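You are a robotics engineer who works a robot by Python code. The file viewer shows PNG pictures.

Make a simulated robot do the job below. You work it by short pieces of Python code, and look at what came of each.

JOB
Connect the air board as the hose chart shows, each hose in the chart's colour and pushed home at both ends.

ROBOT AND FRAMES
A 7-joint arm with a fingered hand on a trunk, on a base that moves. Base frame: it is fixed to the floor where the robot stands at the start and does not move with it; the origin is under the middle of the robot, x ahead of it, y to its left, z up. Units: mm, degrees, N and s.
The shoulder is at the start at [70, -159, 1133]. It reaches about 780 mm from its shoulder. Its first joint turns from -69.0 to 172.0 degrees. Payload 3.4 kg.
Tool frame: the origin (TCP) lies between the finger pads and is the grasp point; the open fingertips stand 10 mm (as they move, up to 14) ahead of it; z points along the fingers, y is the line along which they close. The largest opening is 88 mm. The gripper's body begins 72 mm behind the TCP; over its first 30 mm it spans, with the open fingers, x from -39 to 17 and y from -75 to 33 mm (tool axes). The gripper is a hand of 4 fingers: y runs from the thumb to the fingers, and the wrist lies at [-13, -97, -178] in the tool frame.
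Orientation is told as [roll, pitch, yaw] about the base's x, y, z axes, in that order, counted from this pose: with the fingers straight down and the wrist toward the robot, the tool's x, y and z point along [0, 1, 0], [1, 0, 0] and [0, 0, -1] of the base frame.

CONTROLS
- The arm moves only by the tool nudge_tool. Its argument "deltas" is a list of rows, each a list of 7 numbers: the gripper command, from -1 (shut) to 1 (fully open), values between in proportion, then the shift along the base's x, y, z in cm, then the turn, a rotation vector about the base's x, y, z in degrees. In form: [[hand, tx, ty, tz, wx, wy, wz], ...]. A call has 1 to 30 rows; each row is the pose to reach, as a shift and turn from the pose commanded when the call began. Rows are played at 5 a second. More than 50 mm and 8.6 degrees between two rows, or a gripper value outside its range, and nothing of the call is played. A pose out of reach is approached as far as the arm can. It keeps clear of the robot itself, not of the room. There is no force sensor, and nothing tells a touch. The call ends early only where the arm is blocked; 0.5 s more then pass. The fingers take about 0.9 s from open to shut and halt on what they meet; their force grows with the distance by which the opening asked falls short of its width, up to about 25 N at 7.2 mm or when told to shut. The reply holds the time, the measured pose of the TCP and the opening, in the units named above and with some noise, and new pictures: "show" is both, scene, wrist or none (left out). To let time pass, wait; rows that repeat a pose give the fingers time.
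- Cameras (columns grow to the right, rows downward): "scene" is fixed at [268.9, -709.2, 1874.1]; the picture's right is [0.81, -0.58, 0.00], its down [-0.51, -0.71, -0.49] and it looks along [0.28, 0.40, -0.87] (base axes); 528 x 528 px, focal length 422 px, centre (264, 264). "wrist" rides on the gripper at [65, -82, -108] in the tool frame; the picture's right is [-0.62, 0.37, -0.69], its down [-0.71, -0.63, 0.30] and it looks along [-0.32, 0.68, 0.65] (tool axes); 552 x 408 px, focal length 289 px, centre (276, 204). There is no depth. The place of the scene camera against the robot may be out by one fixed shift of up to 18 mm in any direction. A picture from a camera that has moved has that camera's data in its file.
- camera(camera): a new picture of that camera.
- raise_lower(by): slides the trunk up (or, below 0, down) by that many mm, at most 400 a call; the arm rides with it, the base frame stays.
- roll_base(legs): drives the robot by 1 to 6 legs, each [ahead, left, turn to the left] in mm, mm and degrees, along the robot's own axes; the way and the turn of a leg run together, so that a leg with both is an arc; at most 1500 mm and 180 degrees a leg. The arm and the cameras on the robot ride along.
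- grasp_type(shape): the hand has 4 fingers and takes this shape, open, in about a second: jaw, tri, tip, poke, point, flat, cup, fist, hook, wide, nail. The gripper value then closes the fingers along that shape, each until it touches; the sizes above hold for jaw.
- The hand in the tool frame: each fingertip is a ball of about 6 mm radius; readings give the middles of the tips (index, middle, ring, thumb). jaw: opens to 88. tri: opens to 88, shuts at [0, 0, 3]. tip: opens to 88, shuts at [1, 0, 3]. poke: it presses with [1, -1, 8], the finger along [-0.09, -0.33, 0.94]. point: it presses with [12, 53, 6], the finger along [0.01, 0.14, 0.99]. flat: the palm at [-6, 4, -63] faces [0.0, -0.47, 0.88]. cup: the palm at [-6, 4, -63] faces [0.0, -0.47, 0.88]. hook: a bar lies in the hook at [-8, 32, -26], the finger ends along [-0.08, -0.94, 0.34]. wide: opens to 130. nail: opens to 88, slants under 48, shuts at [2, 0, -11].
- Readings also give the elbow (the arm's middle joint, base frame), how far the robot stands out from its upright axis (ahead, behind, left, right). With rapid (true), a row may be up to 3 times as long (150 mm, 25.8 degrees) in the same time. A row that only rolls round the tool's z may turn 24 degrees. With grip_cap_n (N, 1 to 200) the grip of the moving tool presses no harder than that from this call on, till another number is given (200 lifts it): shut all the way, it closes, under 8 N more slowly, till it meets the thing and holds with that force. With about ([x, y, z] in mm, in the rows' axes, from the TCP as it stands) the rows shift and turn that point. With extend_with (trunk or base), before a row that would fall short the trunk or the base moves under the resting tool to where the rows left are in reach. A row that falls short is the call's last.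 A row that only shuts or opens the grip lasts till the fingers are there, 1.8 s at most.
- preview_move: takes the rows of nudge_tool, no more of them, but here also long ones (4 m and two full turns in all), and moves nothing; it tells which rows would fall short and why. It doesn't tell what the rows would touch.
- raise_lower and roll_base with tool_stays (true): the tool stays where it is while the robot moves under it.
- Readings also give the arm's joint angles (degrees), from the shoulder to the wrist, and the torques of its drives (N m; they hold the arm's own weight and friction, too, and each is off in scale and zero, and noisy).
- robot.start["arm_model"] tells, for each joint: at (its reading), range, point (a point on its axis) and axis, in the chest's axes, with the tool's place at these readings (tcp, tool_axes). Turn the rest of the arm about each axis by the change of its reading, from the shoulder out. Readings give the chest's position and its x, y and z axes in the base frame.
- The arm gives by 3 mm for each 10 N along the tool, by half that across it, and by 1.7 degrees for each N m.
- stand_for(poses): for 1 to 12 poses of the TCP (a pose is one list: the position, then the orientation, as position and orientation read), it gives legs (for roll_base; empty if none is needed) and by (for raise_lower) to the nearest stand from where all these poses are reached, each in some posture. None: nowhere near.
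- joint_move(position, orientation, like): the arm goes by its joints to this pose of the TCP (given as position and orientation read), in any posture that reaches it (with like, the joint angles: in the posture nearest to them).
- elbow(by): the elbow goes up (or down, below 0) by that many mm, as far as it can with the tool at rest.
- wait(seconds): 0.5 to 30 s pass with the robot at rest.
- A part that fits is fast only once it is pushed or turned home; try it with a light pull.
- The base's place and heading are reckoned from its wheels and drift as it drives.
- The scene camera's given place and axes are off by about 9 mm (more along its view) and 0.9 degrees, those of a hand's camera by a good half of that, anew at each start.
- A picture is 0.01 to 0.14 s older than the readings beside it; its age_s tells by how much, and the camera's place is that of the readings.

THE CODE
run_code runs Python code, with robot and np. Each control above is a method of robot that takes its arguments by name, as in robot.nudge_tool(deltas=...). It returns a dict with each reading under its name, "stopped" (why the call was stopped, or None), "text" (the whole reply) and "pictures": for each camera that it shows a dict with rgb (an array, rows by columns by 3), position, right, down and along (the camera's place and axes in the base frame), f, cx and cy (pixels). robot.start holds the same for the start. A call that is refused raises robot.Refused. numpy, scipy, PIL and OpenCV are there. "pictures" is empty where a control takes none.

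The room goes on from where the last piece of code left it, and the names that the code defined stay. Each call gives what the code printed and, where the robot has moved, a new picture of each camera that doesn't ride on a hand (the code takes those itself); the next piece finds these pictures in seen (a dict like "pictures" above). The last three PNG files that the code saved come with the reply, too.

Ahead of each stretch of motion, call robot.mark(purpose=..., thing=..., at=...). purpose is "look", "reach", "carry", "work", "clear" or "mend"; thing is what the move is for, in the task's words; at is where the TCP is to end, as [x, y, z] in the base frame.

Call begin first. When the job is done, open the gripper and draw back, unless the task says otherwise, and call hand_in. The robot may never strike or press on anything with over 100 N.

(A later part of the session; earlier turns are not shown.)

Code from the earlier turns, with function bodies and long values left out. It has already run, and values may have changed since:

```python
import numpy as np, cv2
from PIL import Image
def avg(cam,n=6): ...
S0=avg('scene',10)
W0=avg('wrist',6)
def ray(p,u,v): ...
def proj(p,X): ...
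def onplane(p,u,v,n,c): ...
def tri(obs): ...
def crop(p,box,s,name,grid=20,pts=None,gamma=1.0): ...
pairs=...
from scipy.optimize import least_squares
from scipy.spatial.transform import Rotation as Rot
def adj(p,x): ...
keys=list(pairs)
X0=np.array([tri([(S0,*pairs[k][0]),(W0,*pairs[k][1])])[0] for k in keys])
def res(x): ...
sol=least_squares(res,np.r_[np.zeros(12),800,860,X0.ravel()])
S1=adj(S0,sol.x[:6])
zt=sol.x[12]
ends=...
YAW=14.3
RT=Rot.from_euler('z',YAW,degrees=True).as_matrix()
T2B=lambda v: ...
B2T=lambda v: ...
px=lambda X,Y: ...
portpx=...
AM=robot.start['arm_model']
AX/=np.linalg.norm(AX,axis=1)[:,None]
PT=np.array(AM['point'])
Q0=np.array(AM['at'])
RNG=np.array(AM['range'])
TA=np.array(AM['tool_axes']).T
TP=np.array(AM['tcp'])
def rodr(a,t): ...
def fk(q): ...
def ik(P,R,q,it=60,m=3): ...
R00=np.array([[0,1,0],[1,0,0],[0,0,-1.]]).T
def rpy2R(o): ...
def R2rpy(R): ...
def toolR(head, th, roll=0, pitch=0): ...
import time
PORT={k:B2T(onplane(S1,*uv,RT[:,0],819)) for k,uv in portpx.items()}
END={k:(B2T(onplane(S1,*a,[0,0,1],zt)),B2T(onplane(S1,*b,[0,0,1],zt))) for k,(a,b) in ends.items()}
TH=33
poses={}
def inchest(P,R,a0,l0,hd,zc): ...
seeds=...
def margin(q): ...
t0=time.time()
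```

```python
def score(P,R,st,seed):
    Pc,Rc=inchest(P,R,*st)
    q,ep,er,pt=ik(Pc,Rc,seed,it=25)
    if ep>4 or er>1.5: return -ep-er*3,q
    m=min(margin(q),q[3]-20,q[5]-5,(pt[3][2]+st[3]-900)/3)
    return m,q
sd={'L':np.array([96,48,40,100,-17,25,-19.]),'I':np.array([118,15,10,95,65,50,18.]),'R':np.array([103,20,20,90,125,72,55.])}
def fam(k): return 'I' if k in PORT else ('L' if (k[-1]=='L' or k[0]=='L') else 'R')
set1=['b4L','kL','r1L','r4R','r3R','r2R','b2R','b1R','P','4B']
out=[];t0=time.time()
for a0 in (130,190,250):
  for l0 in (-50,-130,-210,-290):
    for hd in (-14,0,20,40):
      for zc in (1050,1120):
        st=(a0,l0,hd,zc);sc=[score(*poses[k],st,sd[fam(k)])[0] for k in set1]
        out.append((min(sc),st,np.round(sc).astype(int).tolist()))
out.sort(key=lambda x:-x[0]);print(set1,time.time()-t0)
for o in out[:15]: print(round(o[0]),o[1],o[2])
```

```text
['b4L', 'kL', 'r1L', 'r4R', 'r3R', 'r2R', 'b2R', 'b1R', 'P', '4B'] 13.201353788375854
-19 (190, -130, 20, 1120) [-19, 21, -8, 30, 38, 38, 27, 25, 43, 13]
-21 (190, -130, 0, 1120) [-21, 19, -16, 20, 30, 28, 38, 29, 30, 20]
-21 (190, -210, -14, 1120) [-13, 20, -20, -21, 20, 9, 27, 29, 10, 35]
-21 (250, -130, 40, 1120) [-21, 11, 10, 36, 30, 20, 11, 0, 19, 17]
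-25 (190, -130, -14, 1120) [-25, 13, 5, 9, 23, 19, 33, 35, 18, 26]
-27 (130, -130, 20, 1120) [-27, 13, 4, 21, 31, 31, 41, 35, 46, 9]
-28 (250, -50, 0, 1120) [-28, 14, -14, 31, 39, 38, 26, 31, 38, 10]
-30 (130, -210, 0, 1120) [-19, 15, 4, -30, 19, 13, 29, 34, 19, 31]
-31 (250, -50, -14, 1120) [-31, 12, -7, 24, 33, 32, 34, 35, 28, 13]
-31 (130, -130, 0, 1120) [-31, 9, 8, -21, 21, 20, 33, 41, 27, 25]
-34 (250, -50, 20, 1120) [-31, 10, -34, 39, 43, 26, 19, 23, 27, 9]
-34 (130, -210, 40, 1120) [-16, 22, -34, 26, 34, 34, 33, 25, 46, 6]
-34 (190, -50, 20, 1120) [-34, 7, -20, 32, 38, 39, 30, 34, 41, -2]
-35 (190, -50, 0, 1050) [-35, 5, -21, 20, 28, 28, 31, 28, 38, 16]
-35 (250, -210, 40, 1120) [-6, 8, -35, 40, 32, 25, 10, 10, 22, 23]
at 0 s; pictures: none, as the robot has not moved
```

```python
poses['kR2']=(T2B([682,-610,779]),toolR(-90,TH))
for st in [(215,-170,10,1133),(200,-180,15,1133),(230,-170,20,1133),(200,-200,20,1100)]:
    print(st)
    for k in ['kL','sup','kR2','P','b3L','b4L','r1L','4B','r4R','r3R','r2R','b2R','b1R','L1','L2','dL','dR']:
        m,q=score(*poses[k],st,sd[fam(k)]);print('  ',k,round(m),np.round(q).astype(int).tolist(),int(fk(q)[3][3][2]+st[3]))
print(robot.stand_for(poses=[list(poses[k][0])+list(R2rpy(poses[k][1])) for k in ['kL','sup','kR2','P','b3L','b4L','r1L','4B','r4R','r2R','b1R']])['text'])
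```

```text
(215, -170, 10, 1133)
   kL 27 [98, 49, 35, 117, -10, 35, -20] 1136
   sup 24 [112, 1, 33, 85, 88, 75, 9] 1218
   kR2 27 [89, 42, 22, 47, 117, 85, 16] 1103
   P 34 [115, 11, 20, 97, 78, 63, 15] 1226
   b3L 5 [102, 71, 32, 108, -24, 10, -22] 1132
   b4L -10 [86, 72, 54, 91, -32, -5, -16] 1109
   r1L -46 [81, 108, 21, 141, -53, 29, -41] 1119
   4B 24 [123, 36, -15, 90, 50, 29, 15] 1231
   r4R 28 [96, 26, 31, 74, 124, 87, 50] 1137
   r3R 37 [106, 38, 17, 88, 118, 78, 46] 1167
   r2R 35 [96, 19, 39, 95, 126, 80, 75] 1141
   b2R 30 [107, 31, 21, 114, 118, 68, 73] 1179
   b1R 20 [122, 44, -20, 124, 96, 48, 63] 1212
   L1 28 [82, 10, 52, 116, 11, 70, -19] 1079
   L2 -38 [82, 53, 27, 141, -33, 55, -34] 1084
   dL 19 [151, 20, 22, 104, 96, 72, -15] 1352
   dR 8 [162, 23, -14, 104, 94, 43, -32] 1366
(200, -180, 15, 1133)
   kL 28 [99, 53, 34, 116, -9, 35, -20] 1137
   sup 27 [113, 4, 29, 84, 90, 73, 8] 1220
   kR2 25 [88, 46, 22, 45, 118, 86, 15] 1101
   P 37 [116, 14, 16, 96, 79, 61, 15] 1228
   b3L 5 [105, 76, 30, 107, -22, 10, -23] 1130
   b4L -10 [85, 76, 55, 90, -31, -5, -17] 1109
   r1L -46 [81, 110, 21, 141, -53, 31, -38] 1121
   4B 23 [124, 39, -19, 89, 51, 28, 16] 1230
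   r4R 28 [97, 30, 30, 73, 125, 87, 50] 1137
   r3R 37 [106, 43, 15, 87, 118, 78, 46] 1166
   r2R 35 [97, 23, 38, 94, 127, 80, 74] 1143
   b2R 30 [108, 35, 19, 114, 118, 68, 73] 1179
   b1R 20 [123, 47, -23, 124, 98, 47, 63] 1213
   L1 28 [85, 13, 51, 116, 12, 69, -17] 1090
   L2 -34 [83, 56, 27, 141, -33, 55, -32] 1089
   dL 18 [152, 22, 17, 103, 96, 71, -16] 1352
   dR 7 [163, 22, -20, 103, 98, 40, -32] 1369
(230, -170, 20, 1133)
   kL 19 [100, 65, 29, 125, -14, 39, -22] 1132
   sup 32 [119, 9, 24, 98, 89, 71, 17] 1245
   kR2 35 [99, 57, 12, 61, 115, 80, 20] 1131
   P 36 [121, 19, 10, 108, 75, 61, 24] 1246
   b3L 4 [92, 95, 45, 114, 1, 9, -58] 1113
   b4L -9 [103, 89, 36, 98, -23, -4, -29] 1115
   r1L -36 [73, 120, 18, 141, -74, 31, -24] 1145
   4B 24 [132, 44, -31, 97, 37, 29, 29] 1243
   r4R 34 [103, 39, 23, 87, 123, 81, 54] 1158
   r3R 42 [115, 51, 4, 97, 115, 73, 49] 1182
   r2R 39 [101, 30, 32, 105, 125, 73, 79] 1156
   b2R 22 [112, 40, 10, 122, 114, 60, 77] 1188
   b1R 17 [122, 48, -34, 127, 91, 36, 68] 1206
   L1 21 [83, 18, 49, 123, 9, 77, -13] 1081
   L2 -69 [77, 63, 22, 141, -43, 61, -32] 1078
   dL 7 [163, 25, 7, 115, 95, 70, -12] 1368
   dR 7 [163, 10, -39, 112, 107, 23, -34] 1388
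(200, -200, 20, 1100)
   kL 21 [108, 58, 29, 123, -3, 37, -24] 1126
   sup 30 [119, 7, 27, 88, 94, 74, 8] 1214
   kR2 30 [103, 53, 12, 60, 118, 85, 20] 1113
   P 40 [123, 17, 14, 101, 83, 62, 14] 1224
   b3L 7 [146, 83, -7, 115, 4, 12, -50] 1111
   b4L -6 [128, 79, 12, 99, -18, -1, -24] 1114
   r1L -152 [71, 124, 28, 141, -50, 27, -45] 1123
   4B 23 [134, 38, -29, 96, 52, 28, 16] 1230
   r4R 27 [105, 35, 26, 82, 127, 88, 53] 1135
   r3R 36 [117, 48, 8, 95, 119, 79, 48] 1163
   r2R 34 [103, 28, 37, 100, 130, 81, 77] 1135
   b2R 24 [116, 40, 16, 120, 120, 69, 75] 1173
   b1R 13 [133, 44, -34, 131, 100, 44, 63] 1213
   L1 24 [92, 15, 51, 120, 19, 71, -14] 1091
   L2 -125 [92, 61, 22, 141, -28, 59, -34] 1079
   dL 12 [158, 24, 14, 103, 100, 75, -19] 1330
   dR 3 [167, 15, -29, 105, 110, 37, -40] 1354
legs: [[375.0, -75.0, 0.0], [0.0, 0.0, 15.0]]
by: 0.0
at 0 s; pictures: scene
```

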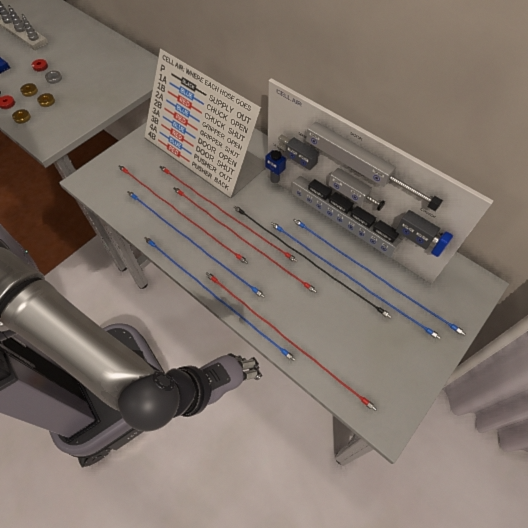

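```python
tg=T2B([200,-170,0]);th=np.radians(19.3)
V=np.array([[np.sin(th),-(1-np.cos(th))],[1-np.cos(th),np.sin(th)]])/th
leg=np.linalg.solve(V,tg[:2]-[-0.8,-1.6]);print(leg)
robot.mark(purpose='reach',thing='stand in front of the air board',at=[716,-497,1158])
r=robot.roll_base(legs=[[float(leg[0]),float(leg[1]),19.3]])
print(r['text'])
def state():
    return robot.camera(camera='wrist')
r=state();print(r.keys()); print(r['text'])
W1=avg('wrist',6);Sa=avg('scene',6)
print({k:v for k,v in Sa.items() if k!='rgb'})
crop(W1,(0,0,552,408),2,'a.png',grid=50)
```

```text
[ 215.1962366 -152.5034228]
clock: 2.3
position: [714.8, -489.5, 1156.4]
orientation: [0.2, 0.1, 20.1]
finger_gap: 87.8
shape: jaw
fingertips: [[5.5, 49.3, 2.3], [-9.2, 50.5, 2.6], [-23.4, 50.6, -0.3], [0.1, -50.2, 1.0]]
joint angles: [169.6, 15.7, -67.8, 87.4, 42.3, -65.3, -83.4]
joint torques: [4.47, -9.04, -0.61, -4.86, 0.43, -0.03, -0.01]
elbow: [437.4, -315.0, 1387.7]
trunk travel left (down, up): [-755.0, 85.0]
robot x, y, heading: [225.5, -115.0, 20.5]
stands out: [392.0, 258.0, 254.0, 573.0]
chest position: [229.8, -116.5, 1131.4]
chest axes: [[0.9391, 0.3437, -0.0006], [-0.3437, 0.9391, 0.0022], [0.0013, -0.0018, 1.0]]
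dict_keys(['stopped', 'text', 'taken', 'pictures'])
taken
{'position': array([ 268.9, -709.2, 1874.1]), 'right': array([ 0.8146, -0.58  ,  0.    ]), 'down': array([-0.5061, -0.7108, -0.4885]), 'along': array([ 0.2833,  0.3979, -0.8726]), 'f': 421.9, 'cx': 264.0, 'cy': 264.0, 'age_s': 0.081}
at 2 s; pictures: scene, a.png
```

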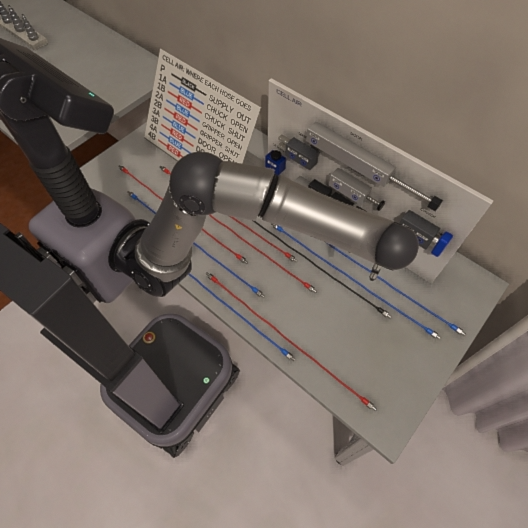

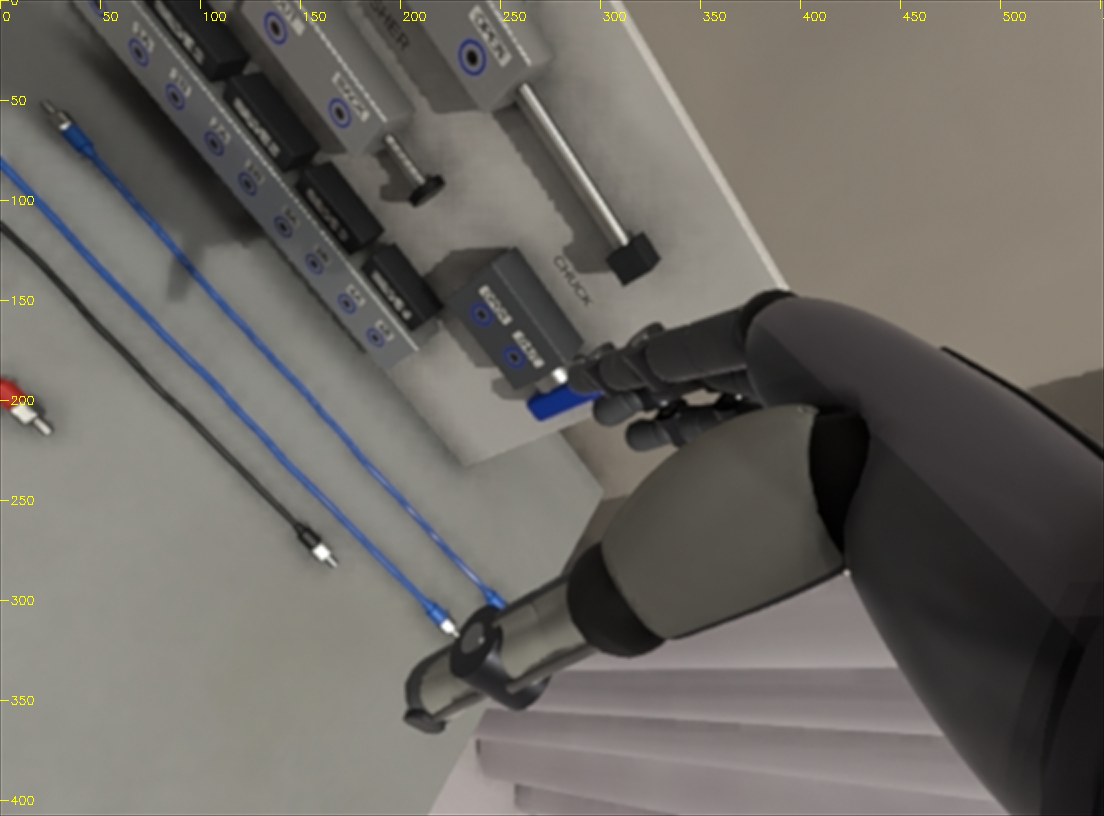

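```python
ps=[robot.camera(camera='wrist')['pictures']['wrist'] for i in range(12)]
print(np.array([np.r_[p['position'],p['right']*100,p['along']*100] for p in ps]).round(2))
print(np.std([p['rgb'].astype(float) for p in ps],0).mean())
W1=avg('wrist',12)
im=crop(W1,(20,0,320,230),4,'a.png')
Image.fromarray(im).rotate(50,Image.BICUBIC,expand=True).save('b.png')
```

```text
[[ 614.5  -456.7  1265.9    55.98  -45.68   69.14   75.26   -6.9   -65.49]
 [ 614.5  -456.7  1265.9    55.98  -45.68   69.14   75.26   -6.9   -65.49]
 [ 614.5  -456.7  1265.9    55.98  -45.68   69.14   75.26   -6.9   -65.49]
 [ 614.5  -456.7  1265.9    55.98  -45.68   69.14   75.26   -6.9   -65.49]
 [ 614.5  -456.7  1265.9    55.98  -45.68   69.14   75.26   -6.9   -65.49]
 [ 614.5  -456.7  1265.9    55.98  -45.68   69.14   75.26   -6.9   -65.49]
 [ 614.5  -456.7  1265.9    55.98  -45.68   69.14   75.26   -6.9   -65.49]
 [ 614.5  -456.7  1265.9    55.98  -45.68   69.14   75.26   -6.9   -65.49]
 [ 614.5  -456.7  1265.9    55.98  -45.68   69.14   75.26   -6.9   -65.49]
 [ 614.5  -456.7  1265.9    55.98  -45.68   69.14   75.26   -6.9   -65.49]
 [ 614.5  -456.7  1265.9    55.98  -45.68   69.14   75.26   -6.9   -65.49]
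 [ 614.5  -456.7  1265.9    55.98  -45.68   69.14   75.26   -6.9   -65.49]]
4.6781470108792815
at 2 s; pictures: a.png, b.png
```

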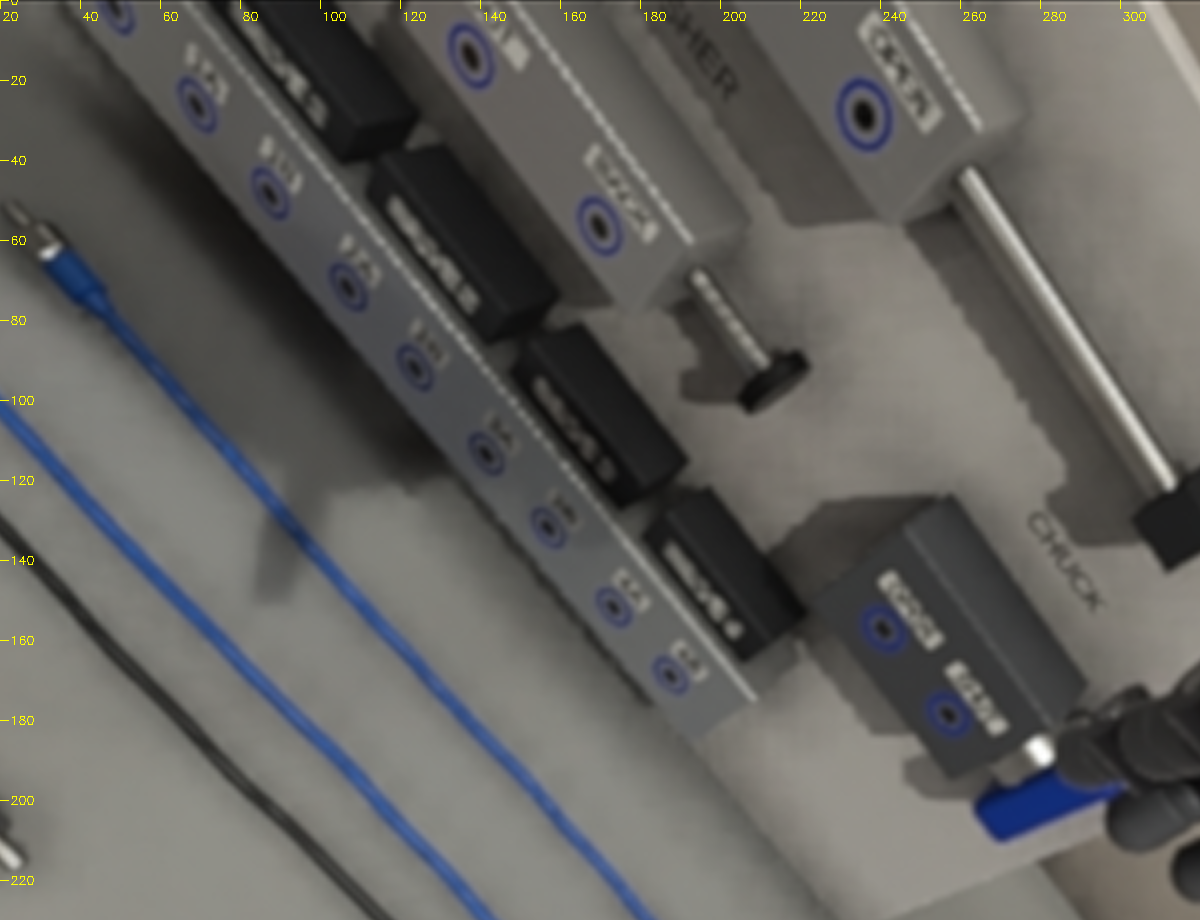

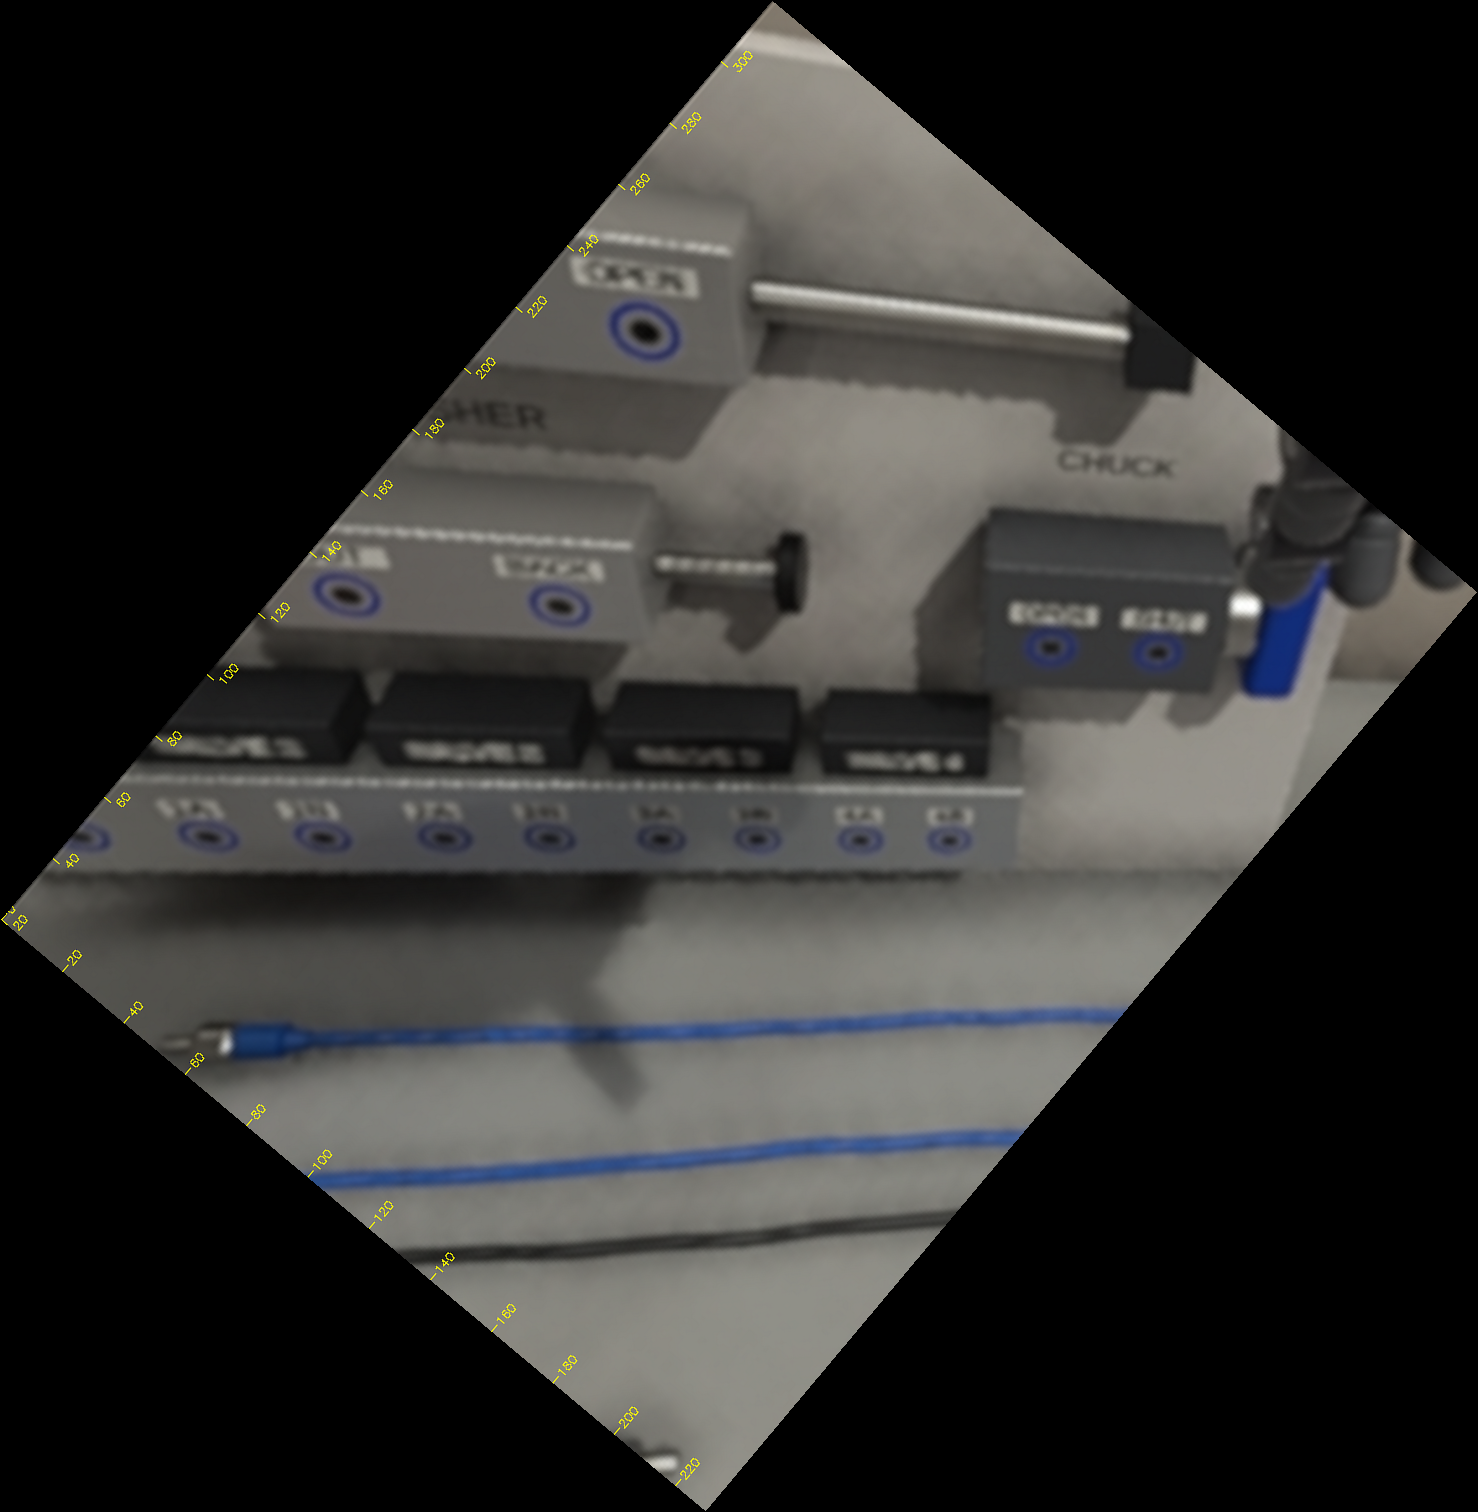

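```python
last=robot.start
CH=np.array([229.8,-116.5,1131.4]);CHR=Rot.from_euler('z',20.1,degrees=True).as_matrix()
curP=np.array([714.8,-489.5,1156.4]);curR=rpy2R([0.2,0.1,20.1])
def row(g,P,R,P0=None,R0=None):
    P0=curP if P0 is None else P0;R0=curR if R0 is None else R0
    return [float(g)]+[float(x) for x in (np.array(P)-P0)/10]+[float(x) for x in Rot.from_matrix(R@R0.T).as_rotvec(degrees=True)]
up=np.array([0,0,100.])
seq=[(poses['kL'][0]+up,poses['kL'][1]),poses['kL'],(poses['kL'][0]+up,toolR(45,TH)),poses['sup'],(T2B([682,-400,950]),toolR(-45,TH)),poses['kR2'],(T2B([682,-400,950]),toolR(-45,TH)),poses['P']]
print(robot.preview_move(deltas=[row(0,*s) for s in seq])['text'])
# joint-space path check
Pp=T2B([640,-215,930]);Rp=toolR(90,TH)
for seed in ([98,49,35,117,-10,35,-20],[113,10,-1,119,148,-54,-135]):
    q1,ep,er,pt=ik(CHR.T@(Pp-CH),CHR.T@Rp,seed);print(q1.round(),ep)
    for s in np.linspace(0,1,9):
        p,R,ax,pt=fk(Q0+(q1-Q0)*s);print('  ',B2T(CH+CHR@p).round(),B2T(CH+CHR@pt[5]).round(),B2T(CH+CHR@pt[3]).round())
```

```text
would fall short: row 3, 4, 5, 6, 7, 8 (row 3: the arm would meet the robot's body; short by 77.0 mm and 35.0 degrees; another posture of the arm reaches the last pose; with extend_with the robot looks for a place from which the rows are in reach)
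fingertips at the last pose, as now bent (base frame): [[856.0, -127.0, 843.0], [845.0, -131.0, 835.0], [832.0, -134.0, 830.0], [827.0, -32.0, 841.0]]
[139.  58.  21. 135.  29.  26. -51.] 2.4654911460540734e-13
   [ 571. -649. 1159.] [ 476. -671. 1337.] [ 347. -413. 1388.]
   [ 612. -614. 1078.] [ 529. -650. 1259.] [ 368. -432. 1373.]
   [ 639. -562. 1006.] [ 565. -612. 1188.] [ 387. -450. 1356.]
   [ 653. -500.  948.] [ 586. -563. 1130.] [ 402. -467. 1337.]
   [ 657. -433.  908.] [ 594. -507. 1086.] [ 414. -483. 1317.]
   [ 655. -366.  887.] [ 592. -450. 1061.] [ 422. -497. 1296.]
   [ 650. -304.  886.] [ 581. -399. 1052.] [ 426. -511. 1275.]
   [ 644. -253.  901.] [ 564. -355. 1057.] [ 427. -525. 1254.]
   [ 640. -215.  930.] [ 543. -322. 1072.] [ 424. -537. 1233.]
[ 147.   -3.   -8.  135.  133.  -43. -115.] 4.825417035576051e-13
   [ 571. -649. 1159.] [ 476. -671. 1337.] [ 347. -413. 1388.]
   [ 629. -590. 1145.] [ 518. -635. 1309.] [ 363. -399. 1388.]
   [ 673. -527. 1128.] [ 553. -593. 1277.] [ 378. -384. 1387.]
   [ 703. -463. 1106.] [ 578. -548. 1242.] [ 393. -370. 1384.]
   [ 719. -402. 1079.] [ 593. -500. 1206.] [ 407. -354. 1380.]
   [ 721. -346. 1047.] [ 597. -451. 1169.] [ 420. -339. 1374.]
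   [ 708. -295. 1010.] [ 590. -404. 1133.] [ 433. -323. 1368.]
   [ 681. -251.  970.] [ 571. -361. 1100.] [ 444. -307. 1360.]
   [ 640. -215.  930.] [ 543. -322. 1072.] [ 454. -291. 1350.]
at 2 s; pictures: scene
```

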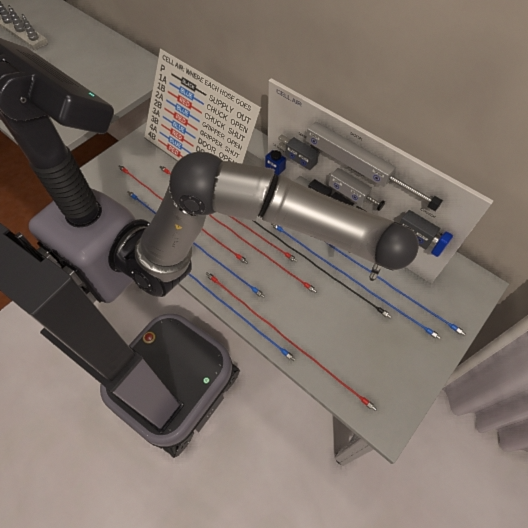

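```python
LOG=[]
def note(r):
    global last
    last=r
    LOG.append({k:r[k] for k in ['clock','position','orientation','joint angles','chest position','chest axes','fingertips','finger_gap','joint torques'] if k in r})
    return r
Pp=T2B([660,-215,890]);Rp=toolR(88,TH)
robot.mark(purpose='reach',thing='left plug of the black hose',at=[float(x) for x in poses['kL'][0]])
r=note(robot.grasp_type(shape='tri'));print(r['text'])
q1,ep,er,pt=ik(CHR.T@(Pp-CH),CHR.T@Rp,[98,49,35,117,-10,35,-20]);print(q1.round(),ep)
r=note(robot.joint_move(position=[float(x) for x in Pp],orientation=[float(x) for x in R2rpy(Rp)],like=[float(x) for x in q1]));print(r['text'])
print(Pp,R2rpy(Rp))
curP=Pp.copy();curR=Rp.copy()
W2=avg('wrist',12);print({k:v for k,v in W2.items() if k!='rgb'})
crop(W2,(0,0,552,408),2.5,'a.png',grid=20)
Sa=avg('scene',6);crop(Sa,(150,120,350,320),5,'b.png')
```

```text
clock: 3.2
position: [713.2, -489.4, 1158.5]
orientation: [0.1, 0.0, 20.1]
finger_gap: 86.3
shape: tri
fingertips: [[7.3, 49.2, 2.6], [-7.3, 49.9, 3.5], [-21.1, -5.7, -44.4], [0.1, -50.2, 1.0]]
joint angles: [169.6, 15.6, -67.8, 87.4, 42.3, -65.3, -83.4]
joint torques: [4.37, -8.45, -0.56, -5.17, 0.43, -0.03, -0.04]
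elbow: [437.9, -312.8, 1389.2]
trunk travel left (down, up): [-755.0, 85.0]
robot x, y, heading: [225.6, -115.0, 20.5]
stands out: [391.0, 258.0, 254.0, 572.0]
chest position: [227.8, -117.0, 1132.9]
chest axes: [[0.9391, 0.3436, 0.0], [-0.3436, 0.9391, 0.0017], [0.0006, -0.0016, 1.0]]
[126.  55.  26. 129.  16.  28. -40.] 6.961868572213853e-14
clock: 6.7
position: [692.4, -45.5, 889.9]
orientation: [33.0, 0.0, 12.4]
finger_gap: 86.3
shape: tri
fingertips: [[7.3, 49.2, 2.6], [-7.3, 49.9, 3.5], [-20.6, -6.2, -46.9], [0.1, -50.2, 1.0]]
joint angles: [126.9, 54.4, 25.1, 129.0, 15.2, 27.4, -38.3]
joint torques: [9.05, -3.58, 4.19, -0.23, -0.16, 0.08, -0.02]
elbow: [565.6, -394.9, 1214.1]
trunk travel left (down, up): [-755.0, 85.0]
robot x, y, heading: [225.6, -115.0, 20.5]
stands out: [521.0, 258.0, 254.0, 457.0]
chest position: [228.2, -116.5, 1133.4]
chest axes: [[0.9391, 0.3437, -0.0004], [-0.3437, 0.9391, 0.0014], [0.0009, -0.0011, 1.0]]
[692.65517046 -45.31903386 890.        ] [33.   0.  12.3]
{'position': array([ 612. ,  -68. , 1015.1]), 'right': array([ 0.5539, -0.7963,  0.2429]), 'down': array([-0.5219, -0.5595, -0.6439]), 'along': array([ 0.6486,  0.2298, -0.7255]), 'f': 288.6, 'cx': 276.0, 'cy': 204.0, 'age_s': 0.046}
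at 7 s; pictures: scene, a.png, b.png
```

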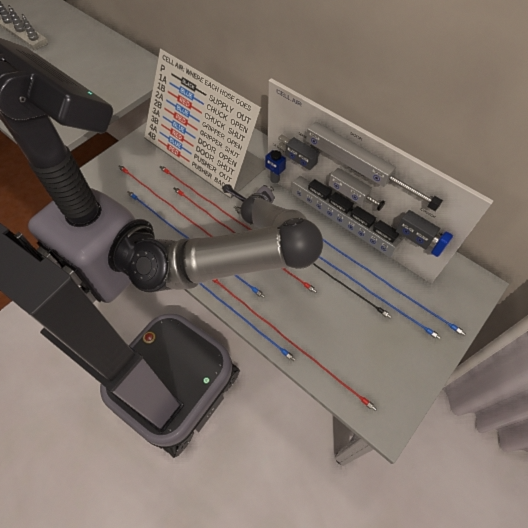

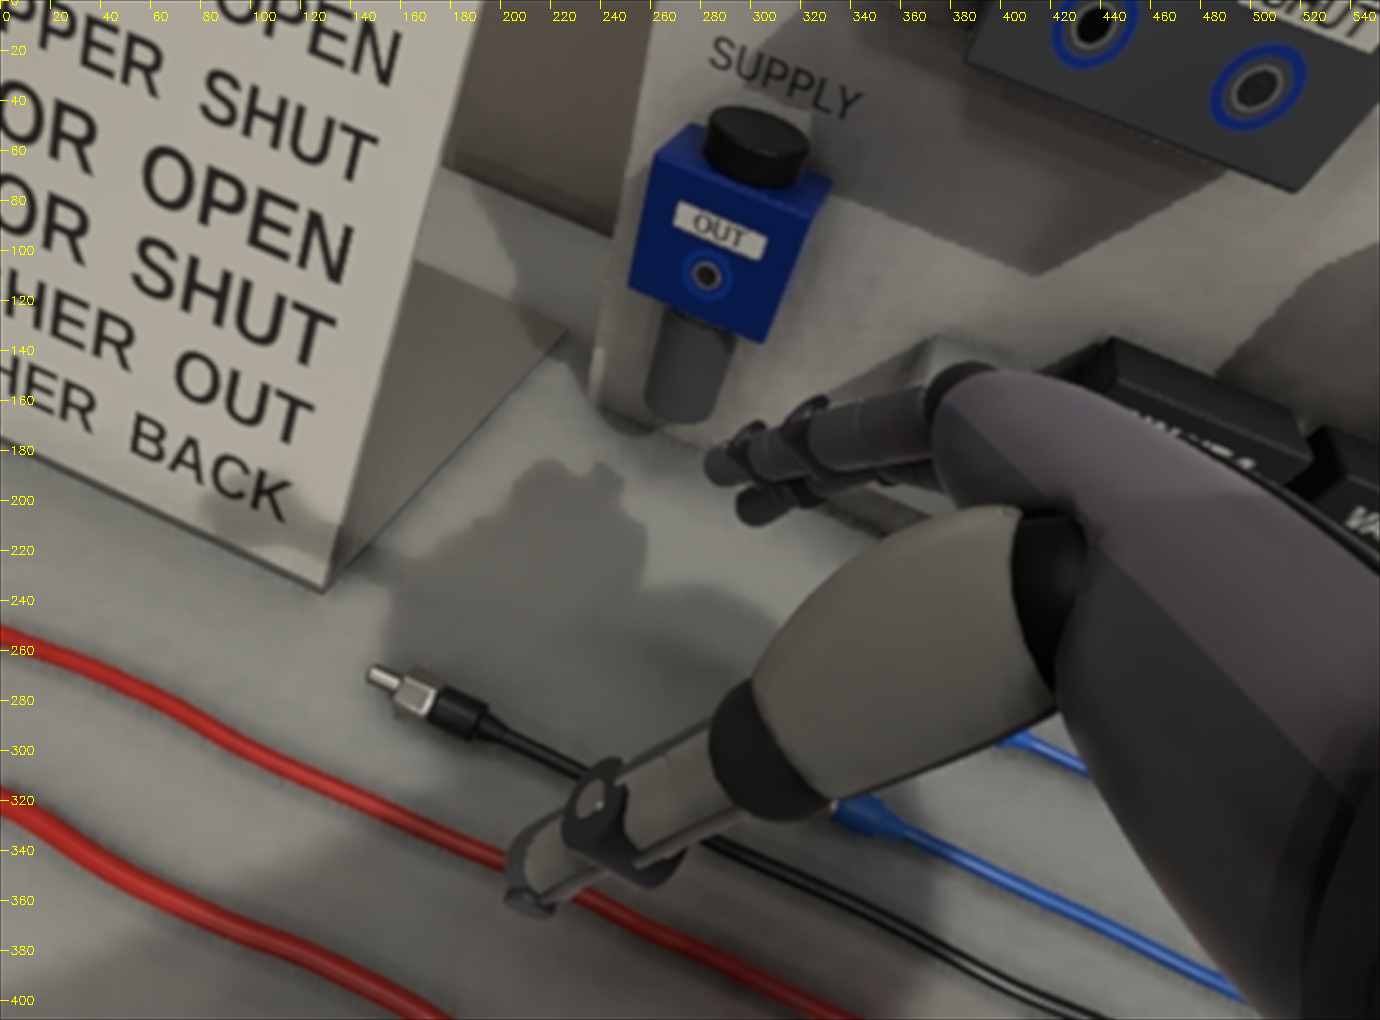

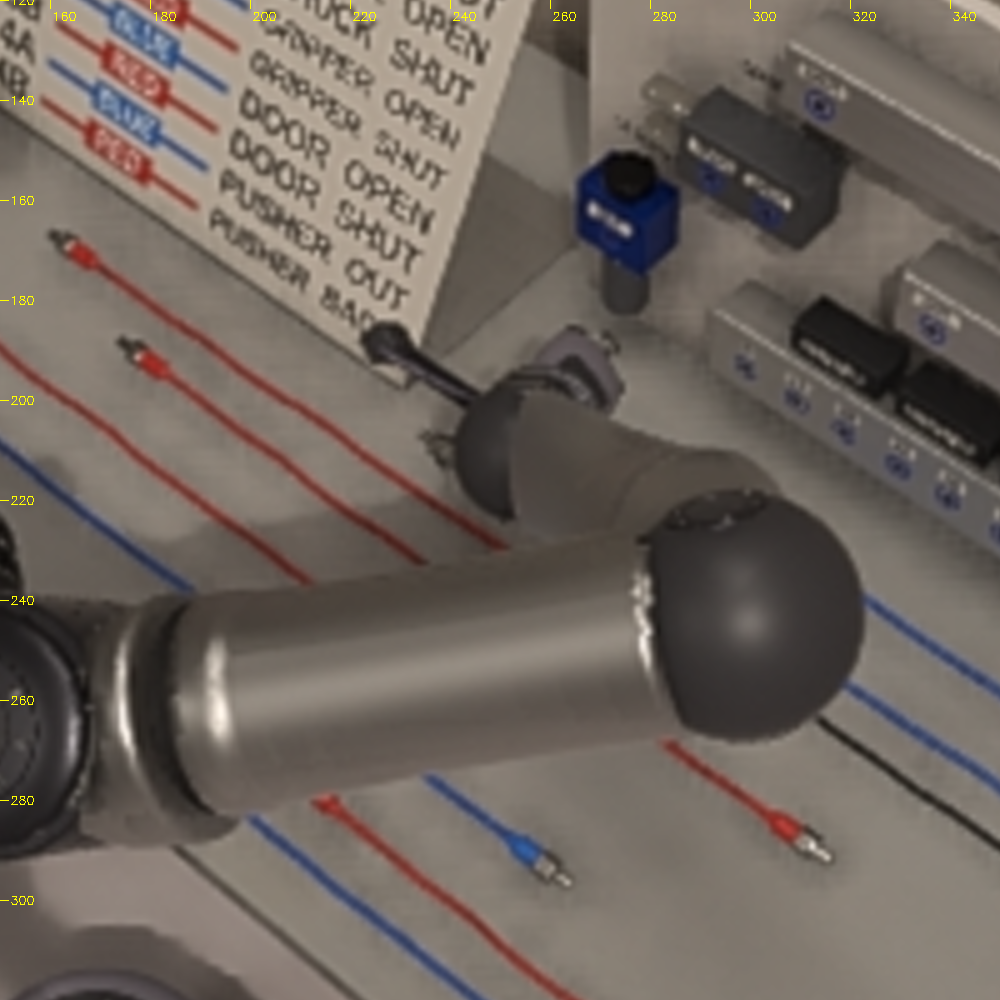

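```python
crop(W2,(135,245,225,315),12,'a.png',grid=10,gamma=0.7)
def camRel(p,P,R):
    return R.T@(p['position']-P),R.T@np.array([p['right'],p['down'],p['along']]).T
for p,P,R in [(W0,np.array(robot.start['position']),rpy2R(robot.start['orientation'])),(W1,np.array([714,-489.5,1157.5]),rpy2R([0.15,0.05,20.1])),(W2,curP,curR)]:
    a,b=camRel(p,P,R);print(a.round(1),b.T.round(4).tolist())
ft=np.array(last['fingertips']);uv=proj(W2,curP+ft@curR.T);print(uv)
crop(W2,(270,150,350,220),12,'b.png',grid=10,pts=uv,gamma=0.6)
crop(W2,(190,295,290,375),10,'c.png',grid=10,pts=uv,gamma=0.6)
for uv in [(147.5,269),(195,292)]: print(B2T(onplane(W2,*uv,[0,0,1],777)))
print(B2T(onplane(W2,282.6,110,RT[:,0],819)),B2T(onplane(W2,503,35,RT[:,0],819)))
```

```text
[  65.9  -83.2 -106.6] [[-0.6188, 0.3688, -0.6936], [-0.7149, -0.6303, 0.3027], [-0.3254, 0.6832, 0.6537]]
[  65.3  -82.3 -108.2] [[-0.6195, 0.3681, -0.6933], [-0.7145, -0.6302, 0.3039], [-0.3251, 0.6836, 0.6535]]
[  64.   -83.6 -107.6] [[-0.6192, 0.3715, -0.6917], [-0.7159, -0.6291, 0.3028], [-0.3227, 0.6827, 0.6555]]
[[289.04135274 188.67494301]
 [302.03032462 205.02084267]
 [370.11707409 276.68755418]
 [217.64943969 348.95789561]]
[ 670.83858733 -126.09432936  777.        ]
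[ 670.87381293 -171.01621306  777.        ]
[ 819.         -169.64818962  877.9003975 ] [ 819.         -291.91460789  986.36876724]
at 7 s; pictures: a.png, b.png, c.png
```

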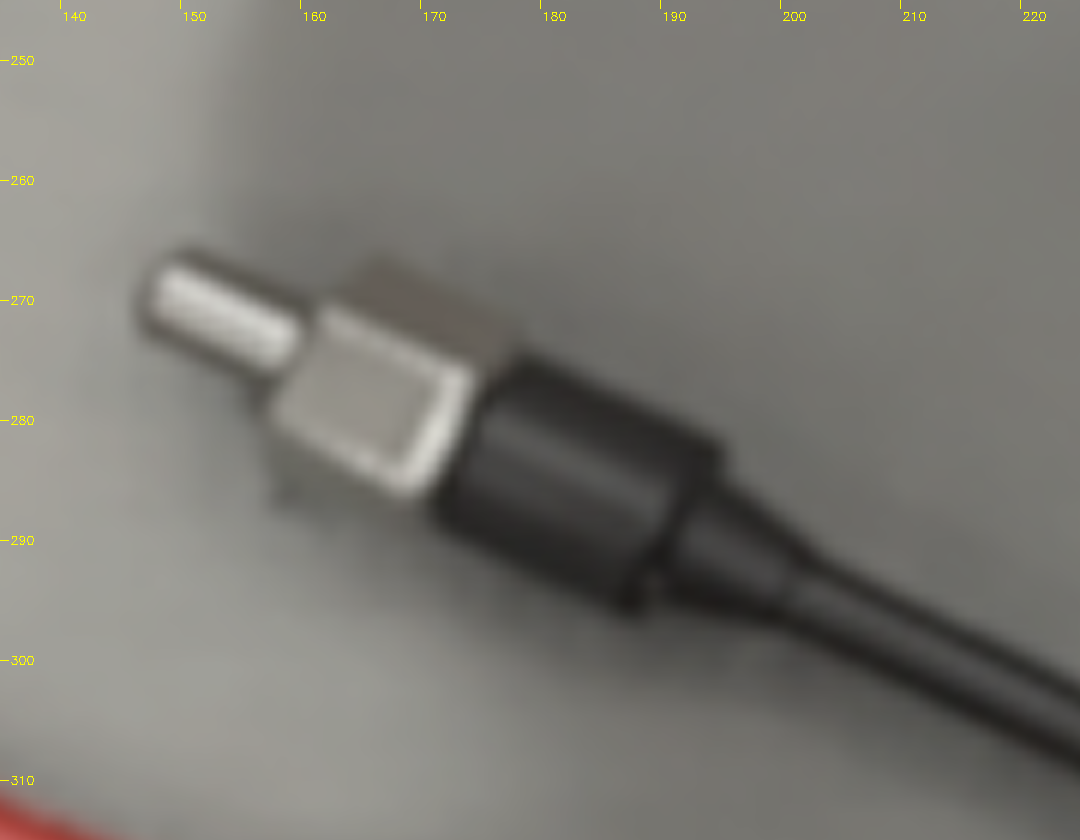

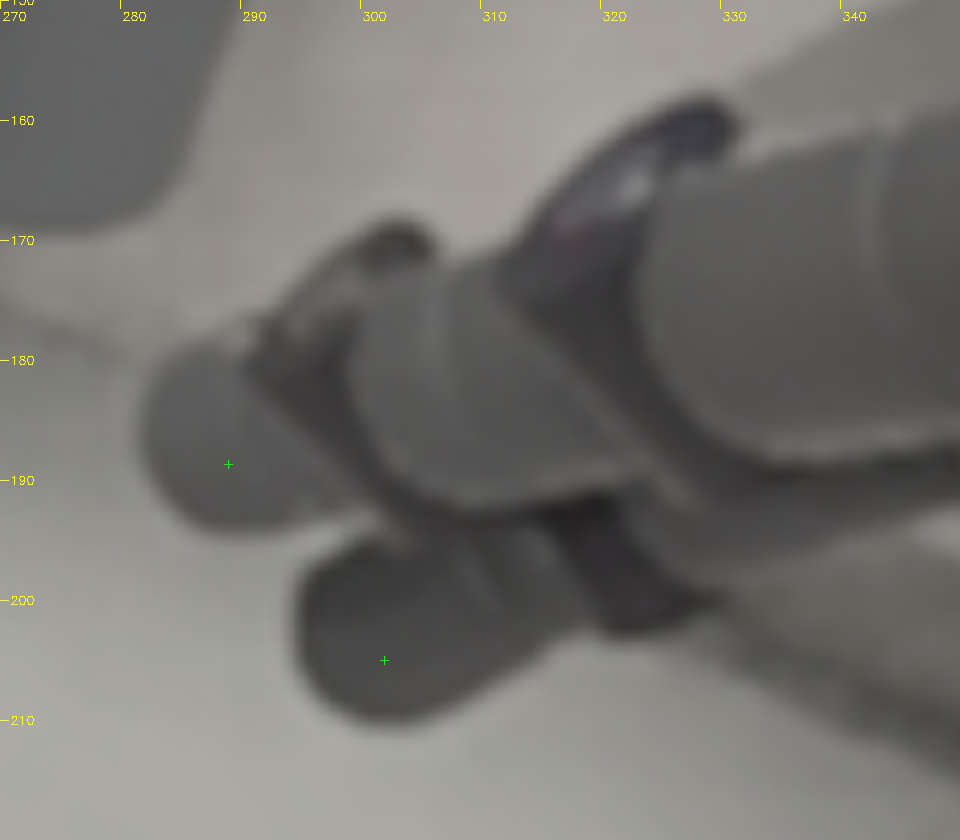

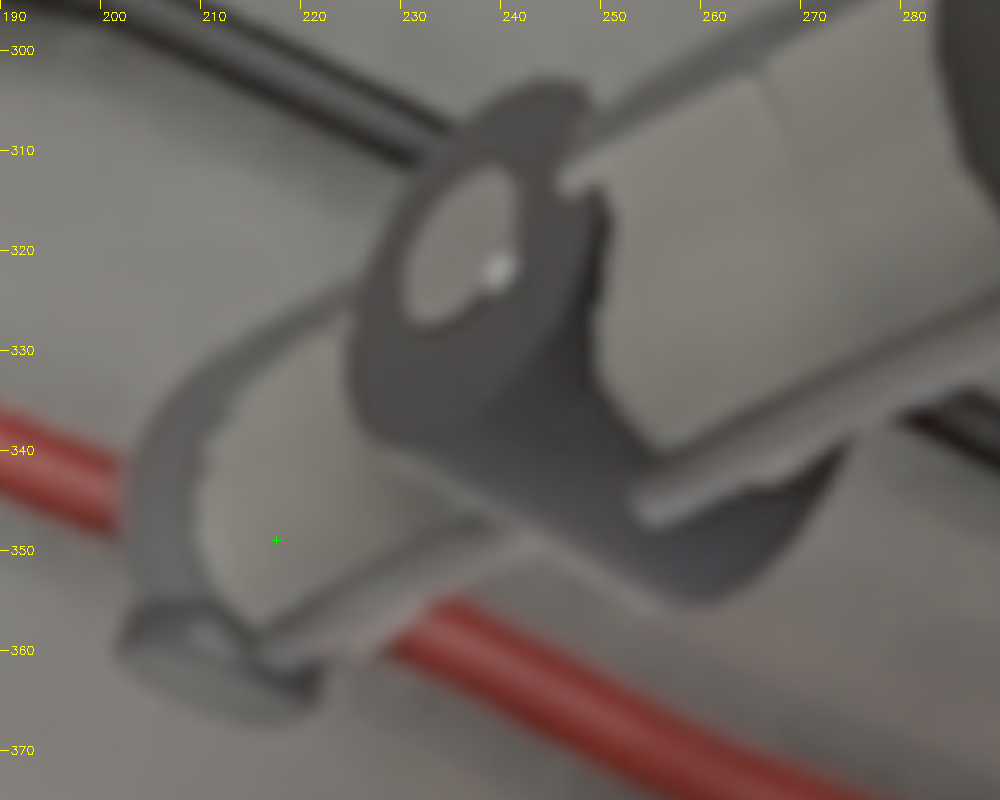

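```python
from scipy.ndimage import map_coordinates
from scipy.optimize import minimize
def rectify(p,X,e1,e2,h=14,st=0.25):
    g=np.arange(-h,h+1e-6,st);U,V=np.meshgrid(g,g)
    uv=proj(p,X+U[...,None]*e1+V[...,None]*e2).astype(np.float32)
    im=cv2.remap(p['rgb'].astype(np.float32),uv[...,0],uv[...,1],cv2.INTER_CUBIC,borderMode=cv2.BORDER_REPLICATE)
    return im,U,V
def findport(p,uv,a=819,rmax=9.5,show=None):
    # refine the pixel centre of a port by point symmetry in the board's plane
    e1,e2=-RT[:,1],-RT[:,2]
    X=onplane(p,*uv,RT[:,0],a)
    g=np.arange(-rmax,rmax+.01,0.4);U,V=np.meshgrid(g,g);m=(np.hypot(U,V)<rmax)&(V>=0);U=U[m];V=V[m]
    img=p['rgb'].astype(np.float32)
    def samp(c,s):
        q=proj(p,X+(c[0]+s*U)[:,None]*e1+(c[1]+s*V)[:,None]*e2)
        return np.stack([map_coordinates(img[...,k],[q[:,1],q[:,0]],order=1,mode='nearest') for k in range(3)],-1)
    def f(c):
        A,B=samp(c,1),samp(c,-1);v=np.var(np.r_[A,B],0).sum()
        return np.mean((A-B)**2)/v
    o=minimize(f,[0,0],method='Nelder-Mead',options=dict(initial_simplex=[[0,0],[1,0],[0,1]],xatol=0.02,fatol=1e-5))
    Xc=X+o.x[0]*e1+o.x[1]*e2
    if show is not None:
        im=np.clip(rectify(p,Xc,e1,e2,h=20)[0]*1.4,0,255).astype(np.uint8);cv2.circle(im,(80,80),38,(255,255,0),1);cv2.drawMarker(im,(80,80),(0,255,0),0,7,1);show.append(im)
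    return proj(p,Xc),o.fun
def sheet(ims,name,n=8):
    ims=list(ims)
    while len(ims)%n: ims.append(np.zeros_like(ims[0]))
    Image.fromarray(np.vstack([np.hstack(ims[i:i+n]) for i in range(0,len(ims),n)])).save(name)
VIEW={'S':S0,'W0':W0,'W1':W1,'W2':W2};STAND={'W0':0,'W1':1,'W2':1}
OBS=[]  # view, point, u, v, sigma
sh=[]
for k,uv in portpx.items():
    q,e=findport(S1,uv,show=sh);OBS.append(('S',k,*q,0.25 if e<0.3 else 0.5));print(k,(q-uv).round(2),round(e,2),end='; ')
for k,(a,b) in pairs.items():
    if k in PORT or k[:2]=='ch':
        q,e=findport(W0,b,show=sh);OBS.append(('W0',{'ch1':'cL','ch2':'cR'}.get(k,k),*q,0.3))
w1=lambda X,Y:(20+X/4,Y/4)
for k,uv in {'1A':w1(198,104),'1B':w1(270,193),'2A':w1(348,286),'2B':w1(415,367),'3A':w1(486,453),'3B':w1(549,527),'4A':w1(614,607),'4B':w1(671,675),'pL':w1(471,56),'pR':w1(599,226),'dR':w1(864,114),'cL':w1(884,629),'cR':w1(948,714)}.items():
    q,e=findport(W1,uv,show=sh);OBS.append(('W1',k,*q,0.2))
for k,uv in {'sup':(282.6,110),'gR':(503,35)}.items():
    q,e=findport(W2,uv,show=sh);OBS.append(('W2',k,*q,0.2))
sheet(sh,'a.png')
crop(W1,(0,190,260,330),5,'b.png',grid=10)
```

```text
P [-0.75 -0.36] 0.11; 1A [-0.9  -0.79] 0.13; 1B [-0.51 -0.35] 0.08; 2A [-0.58 -0.4 ] 0.05; 2B [-0.59  0.08] 0.13; 3A [-0.39 -0.21] 0.15; 3B [-0.69 -0.2 ] 0.22; 4A [-0.74 -0.09] 0.13; 4B [-0.89  0.13] 0.14; sup [-0.07  0.02] 0.37; gL [0.11 0.17] 0.62; gR [-0.4  -0.25] 0.28; dL [-0.37 -0.38] 0.13; dR [-0.63 -0.43] 0.13; pL [-0.4 -0.3] 0.07; pR [-0.44 -0.13] 0.14; cL [-0.4  -0.54] 0.24; cR [-0.47 -0.44] 0.1;
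at 7 s; pictures: a.png, b.png
```

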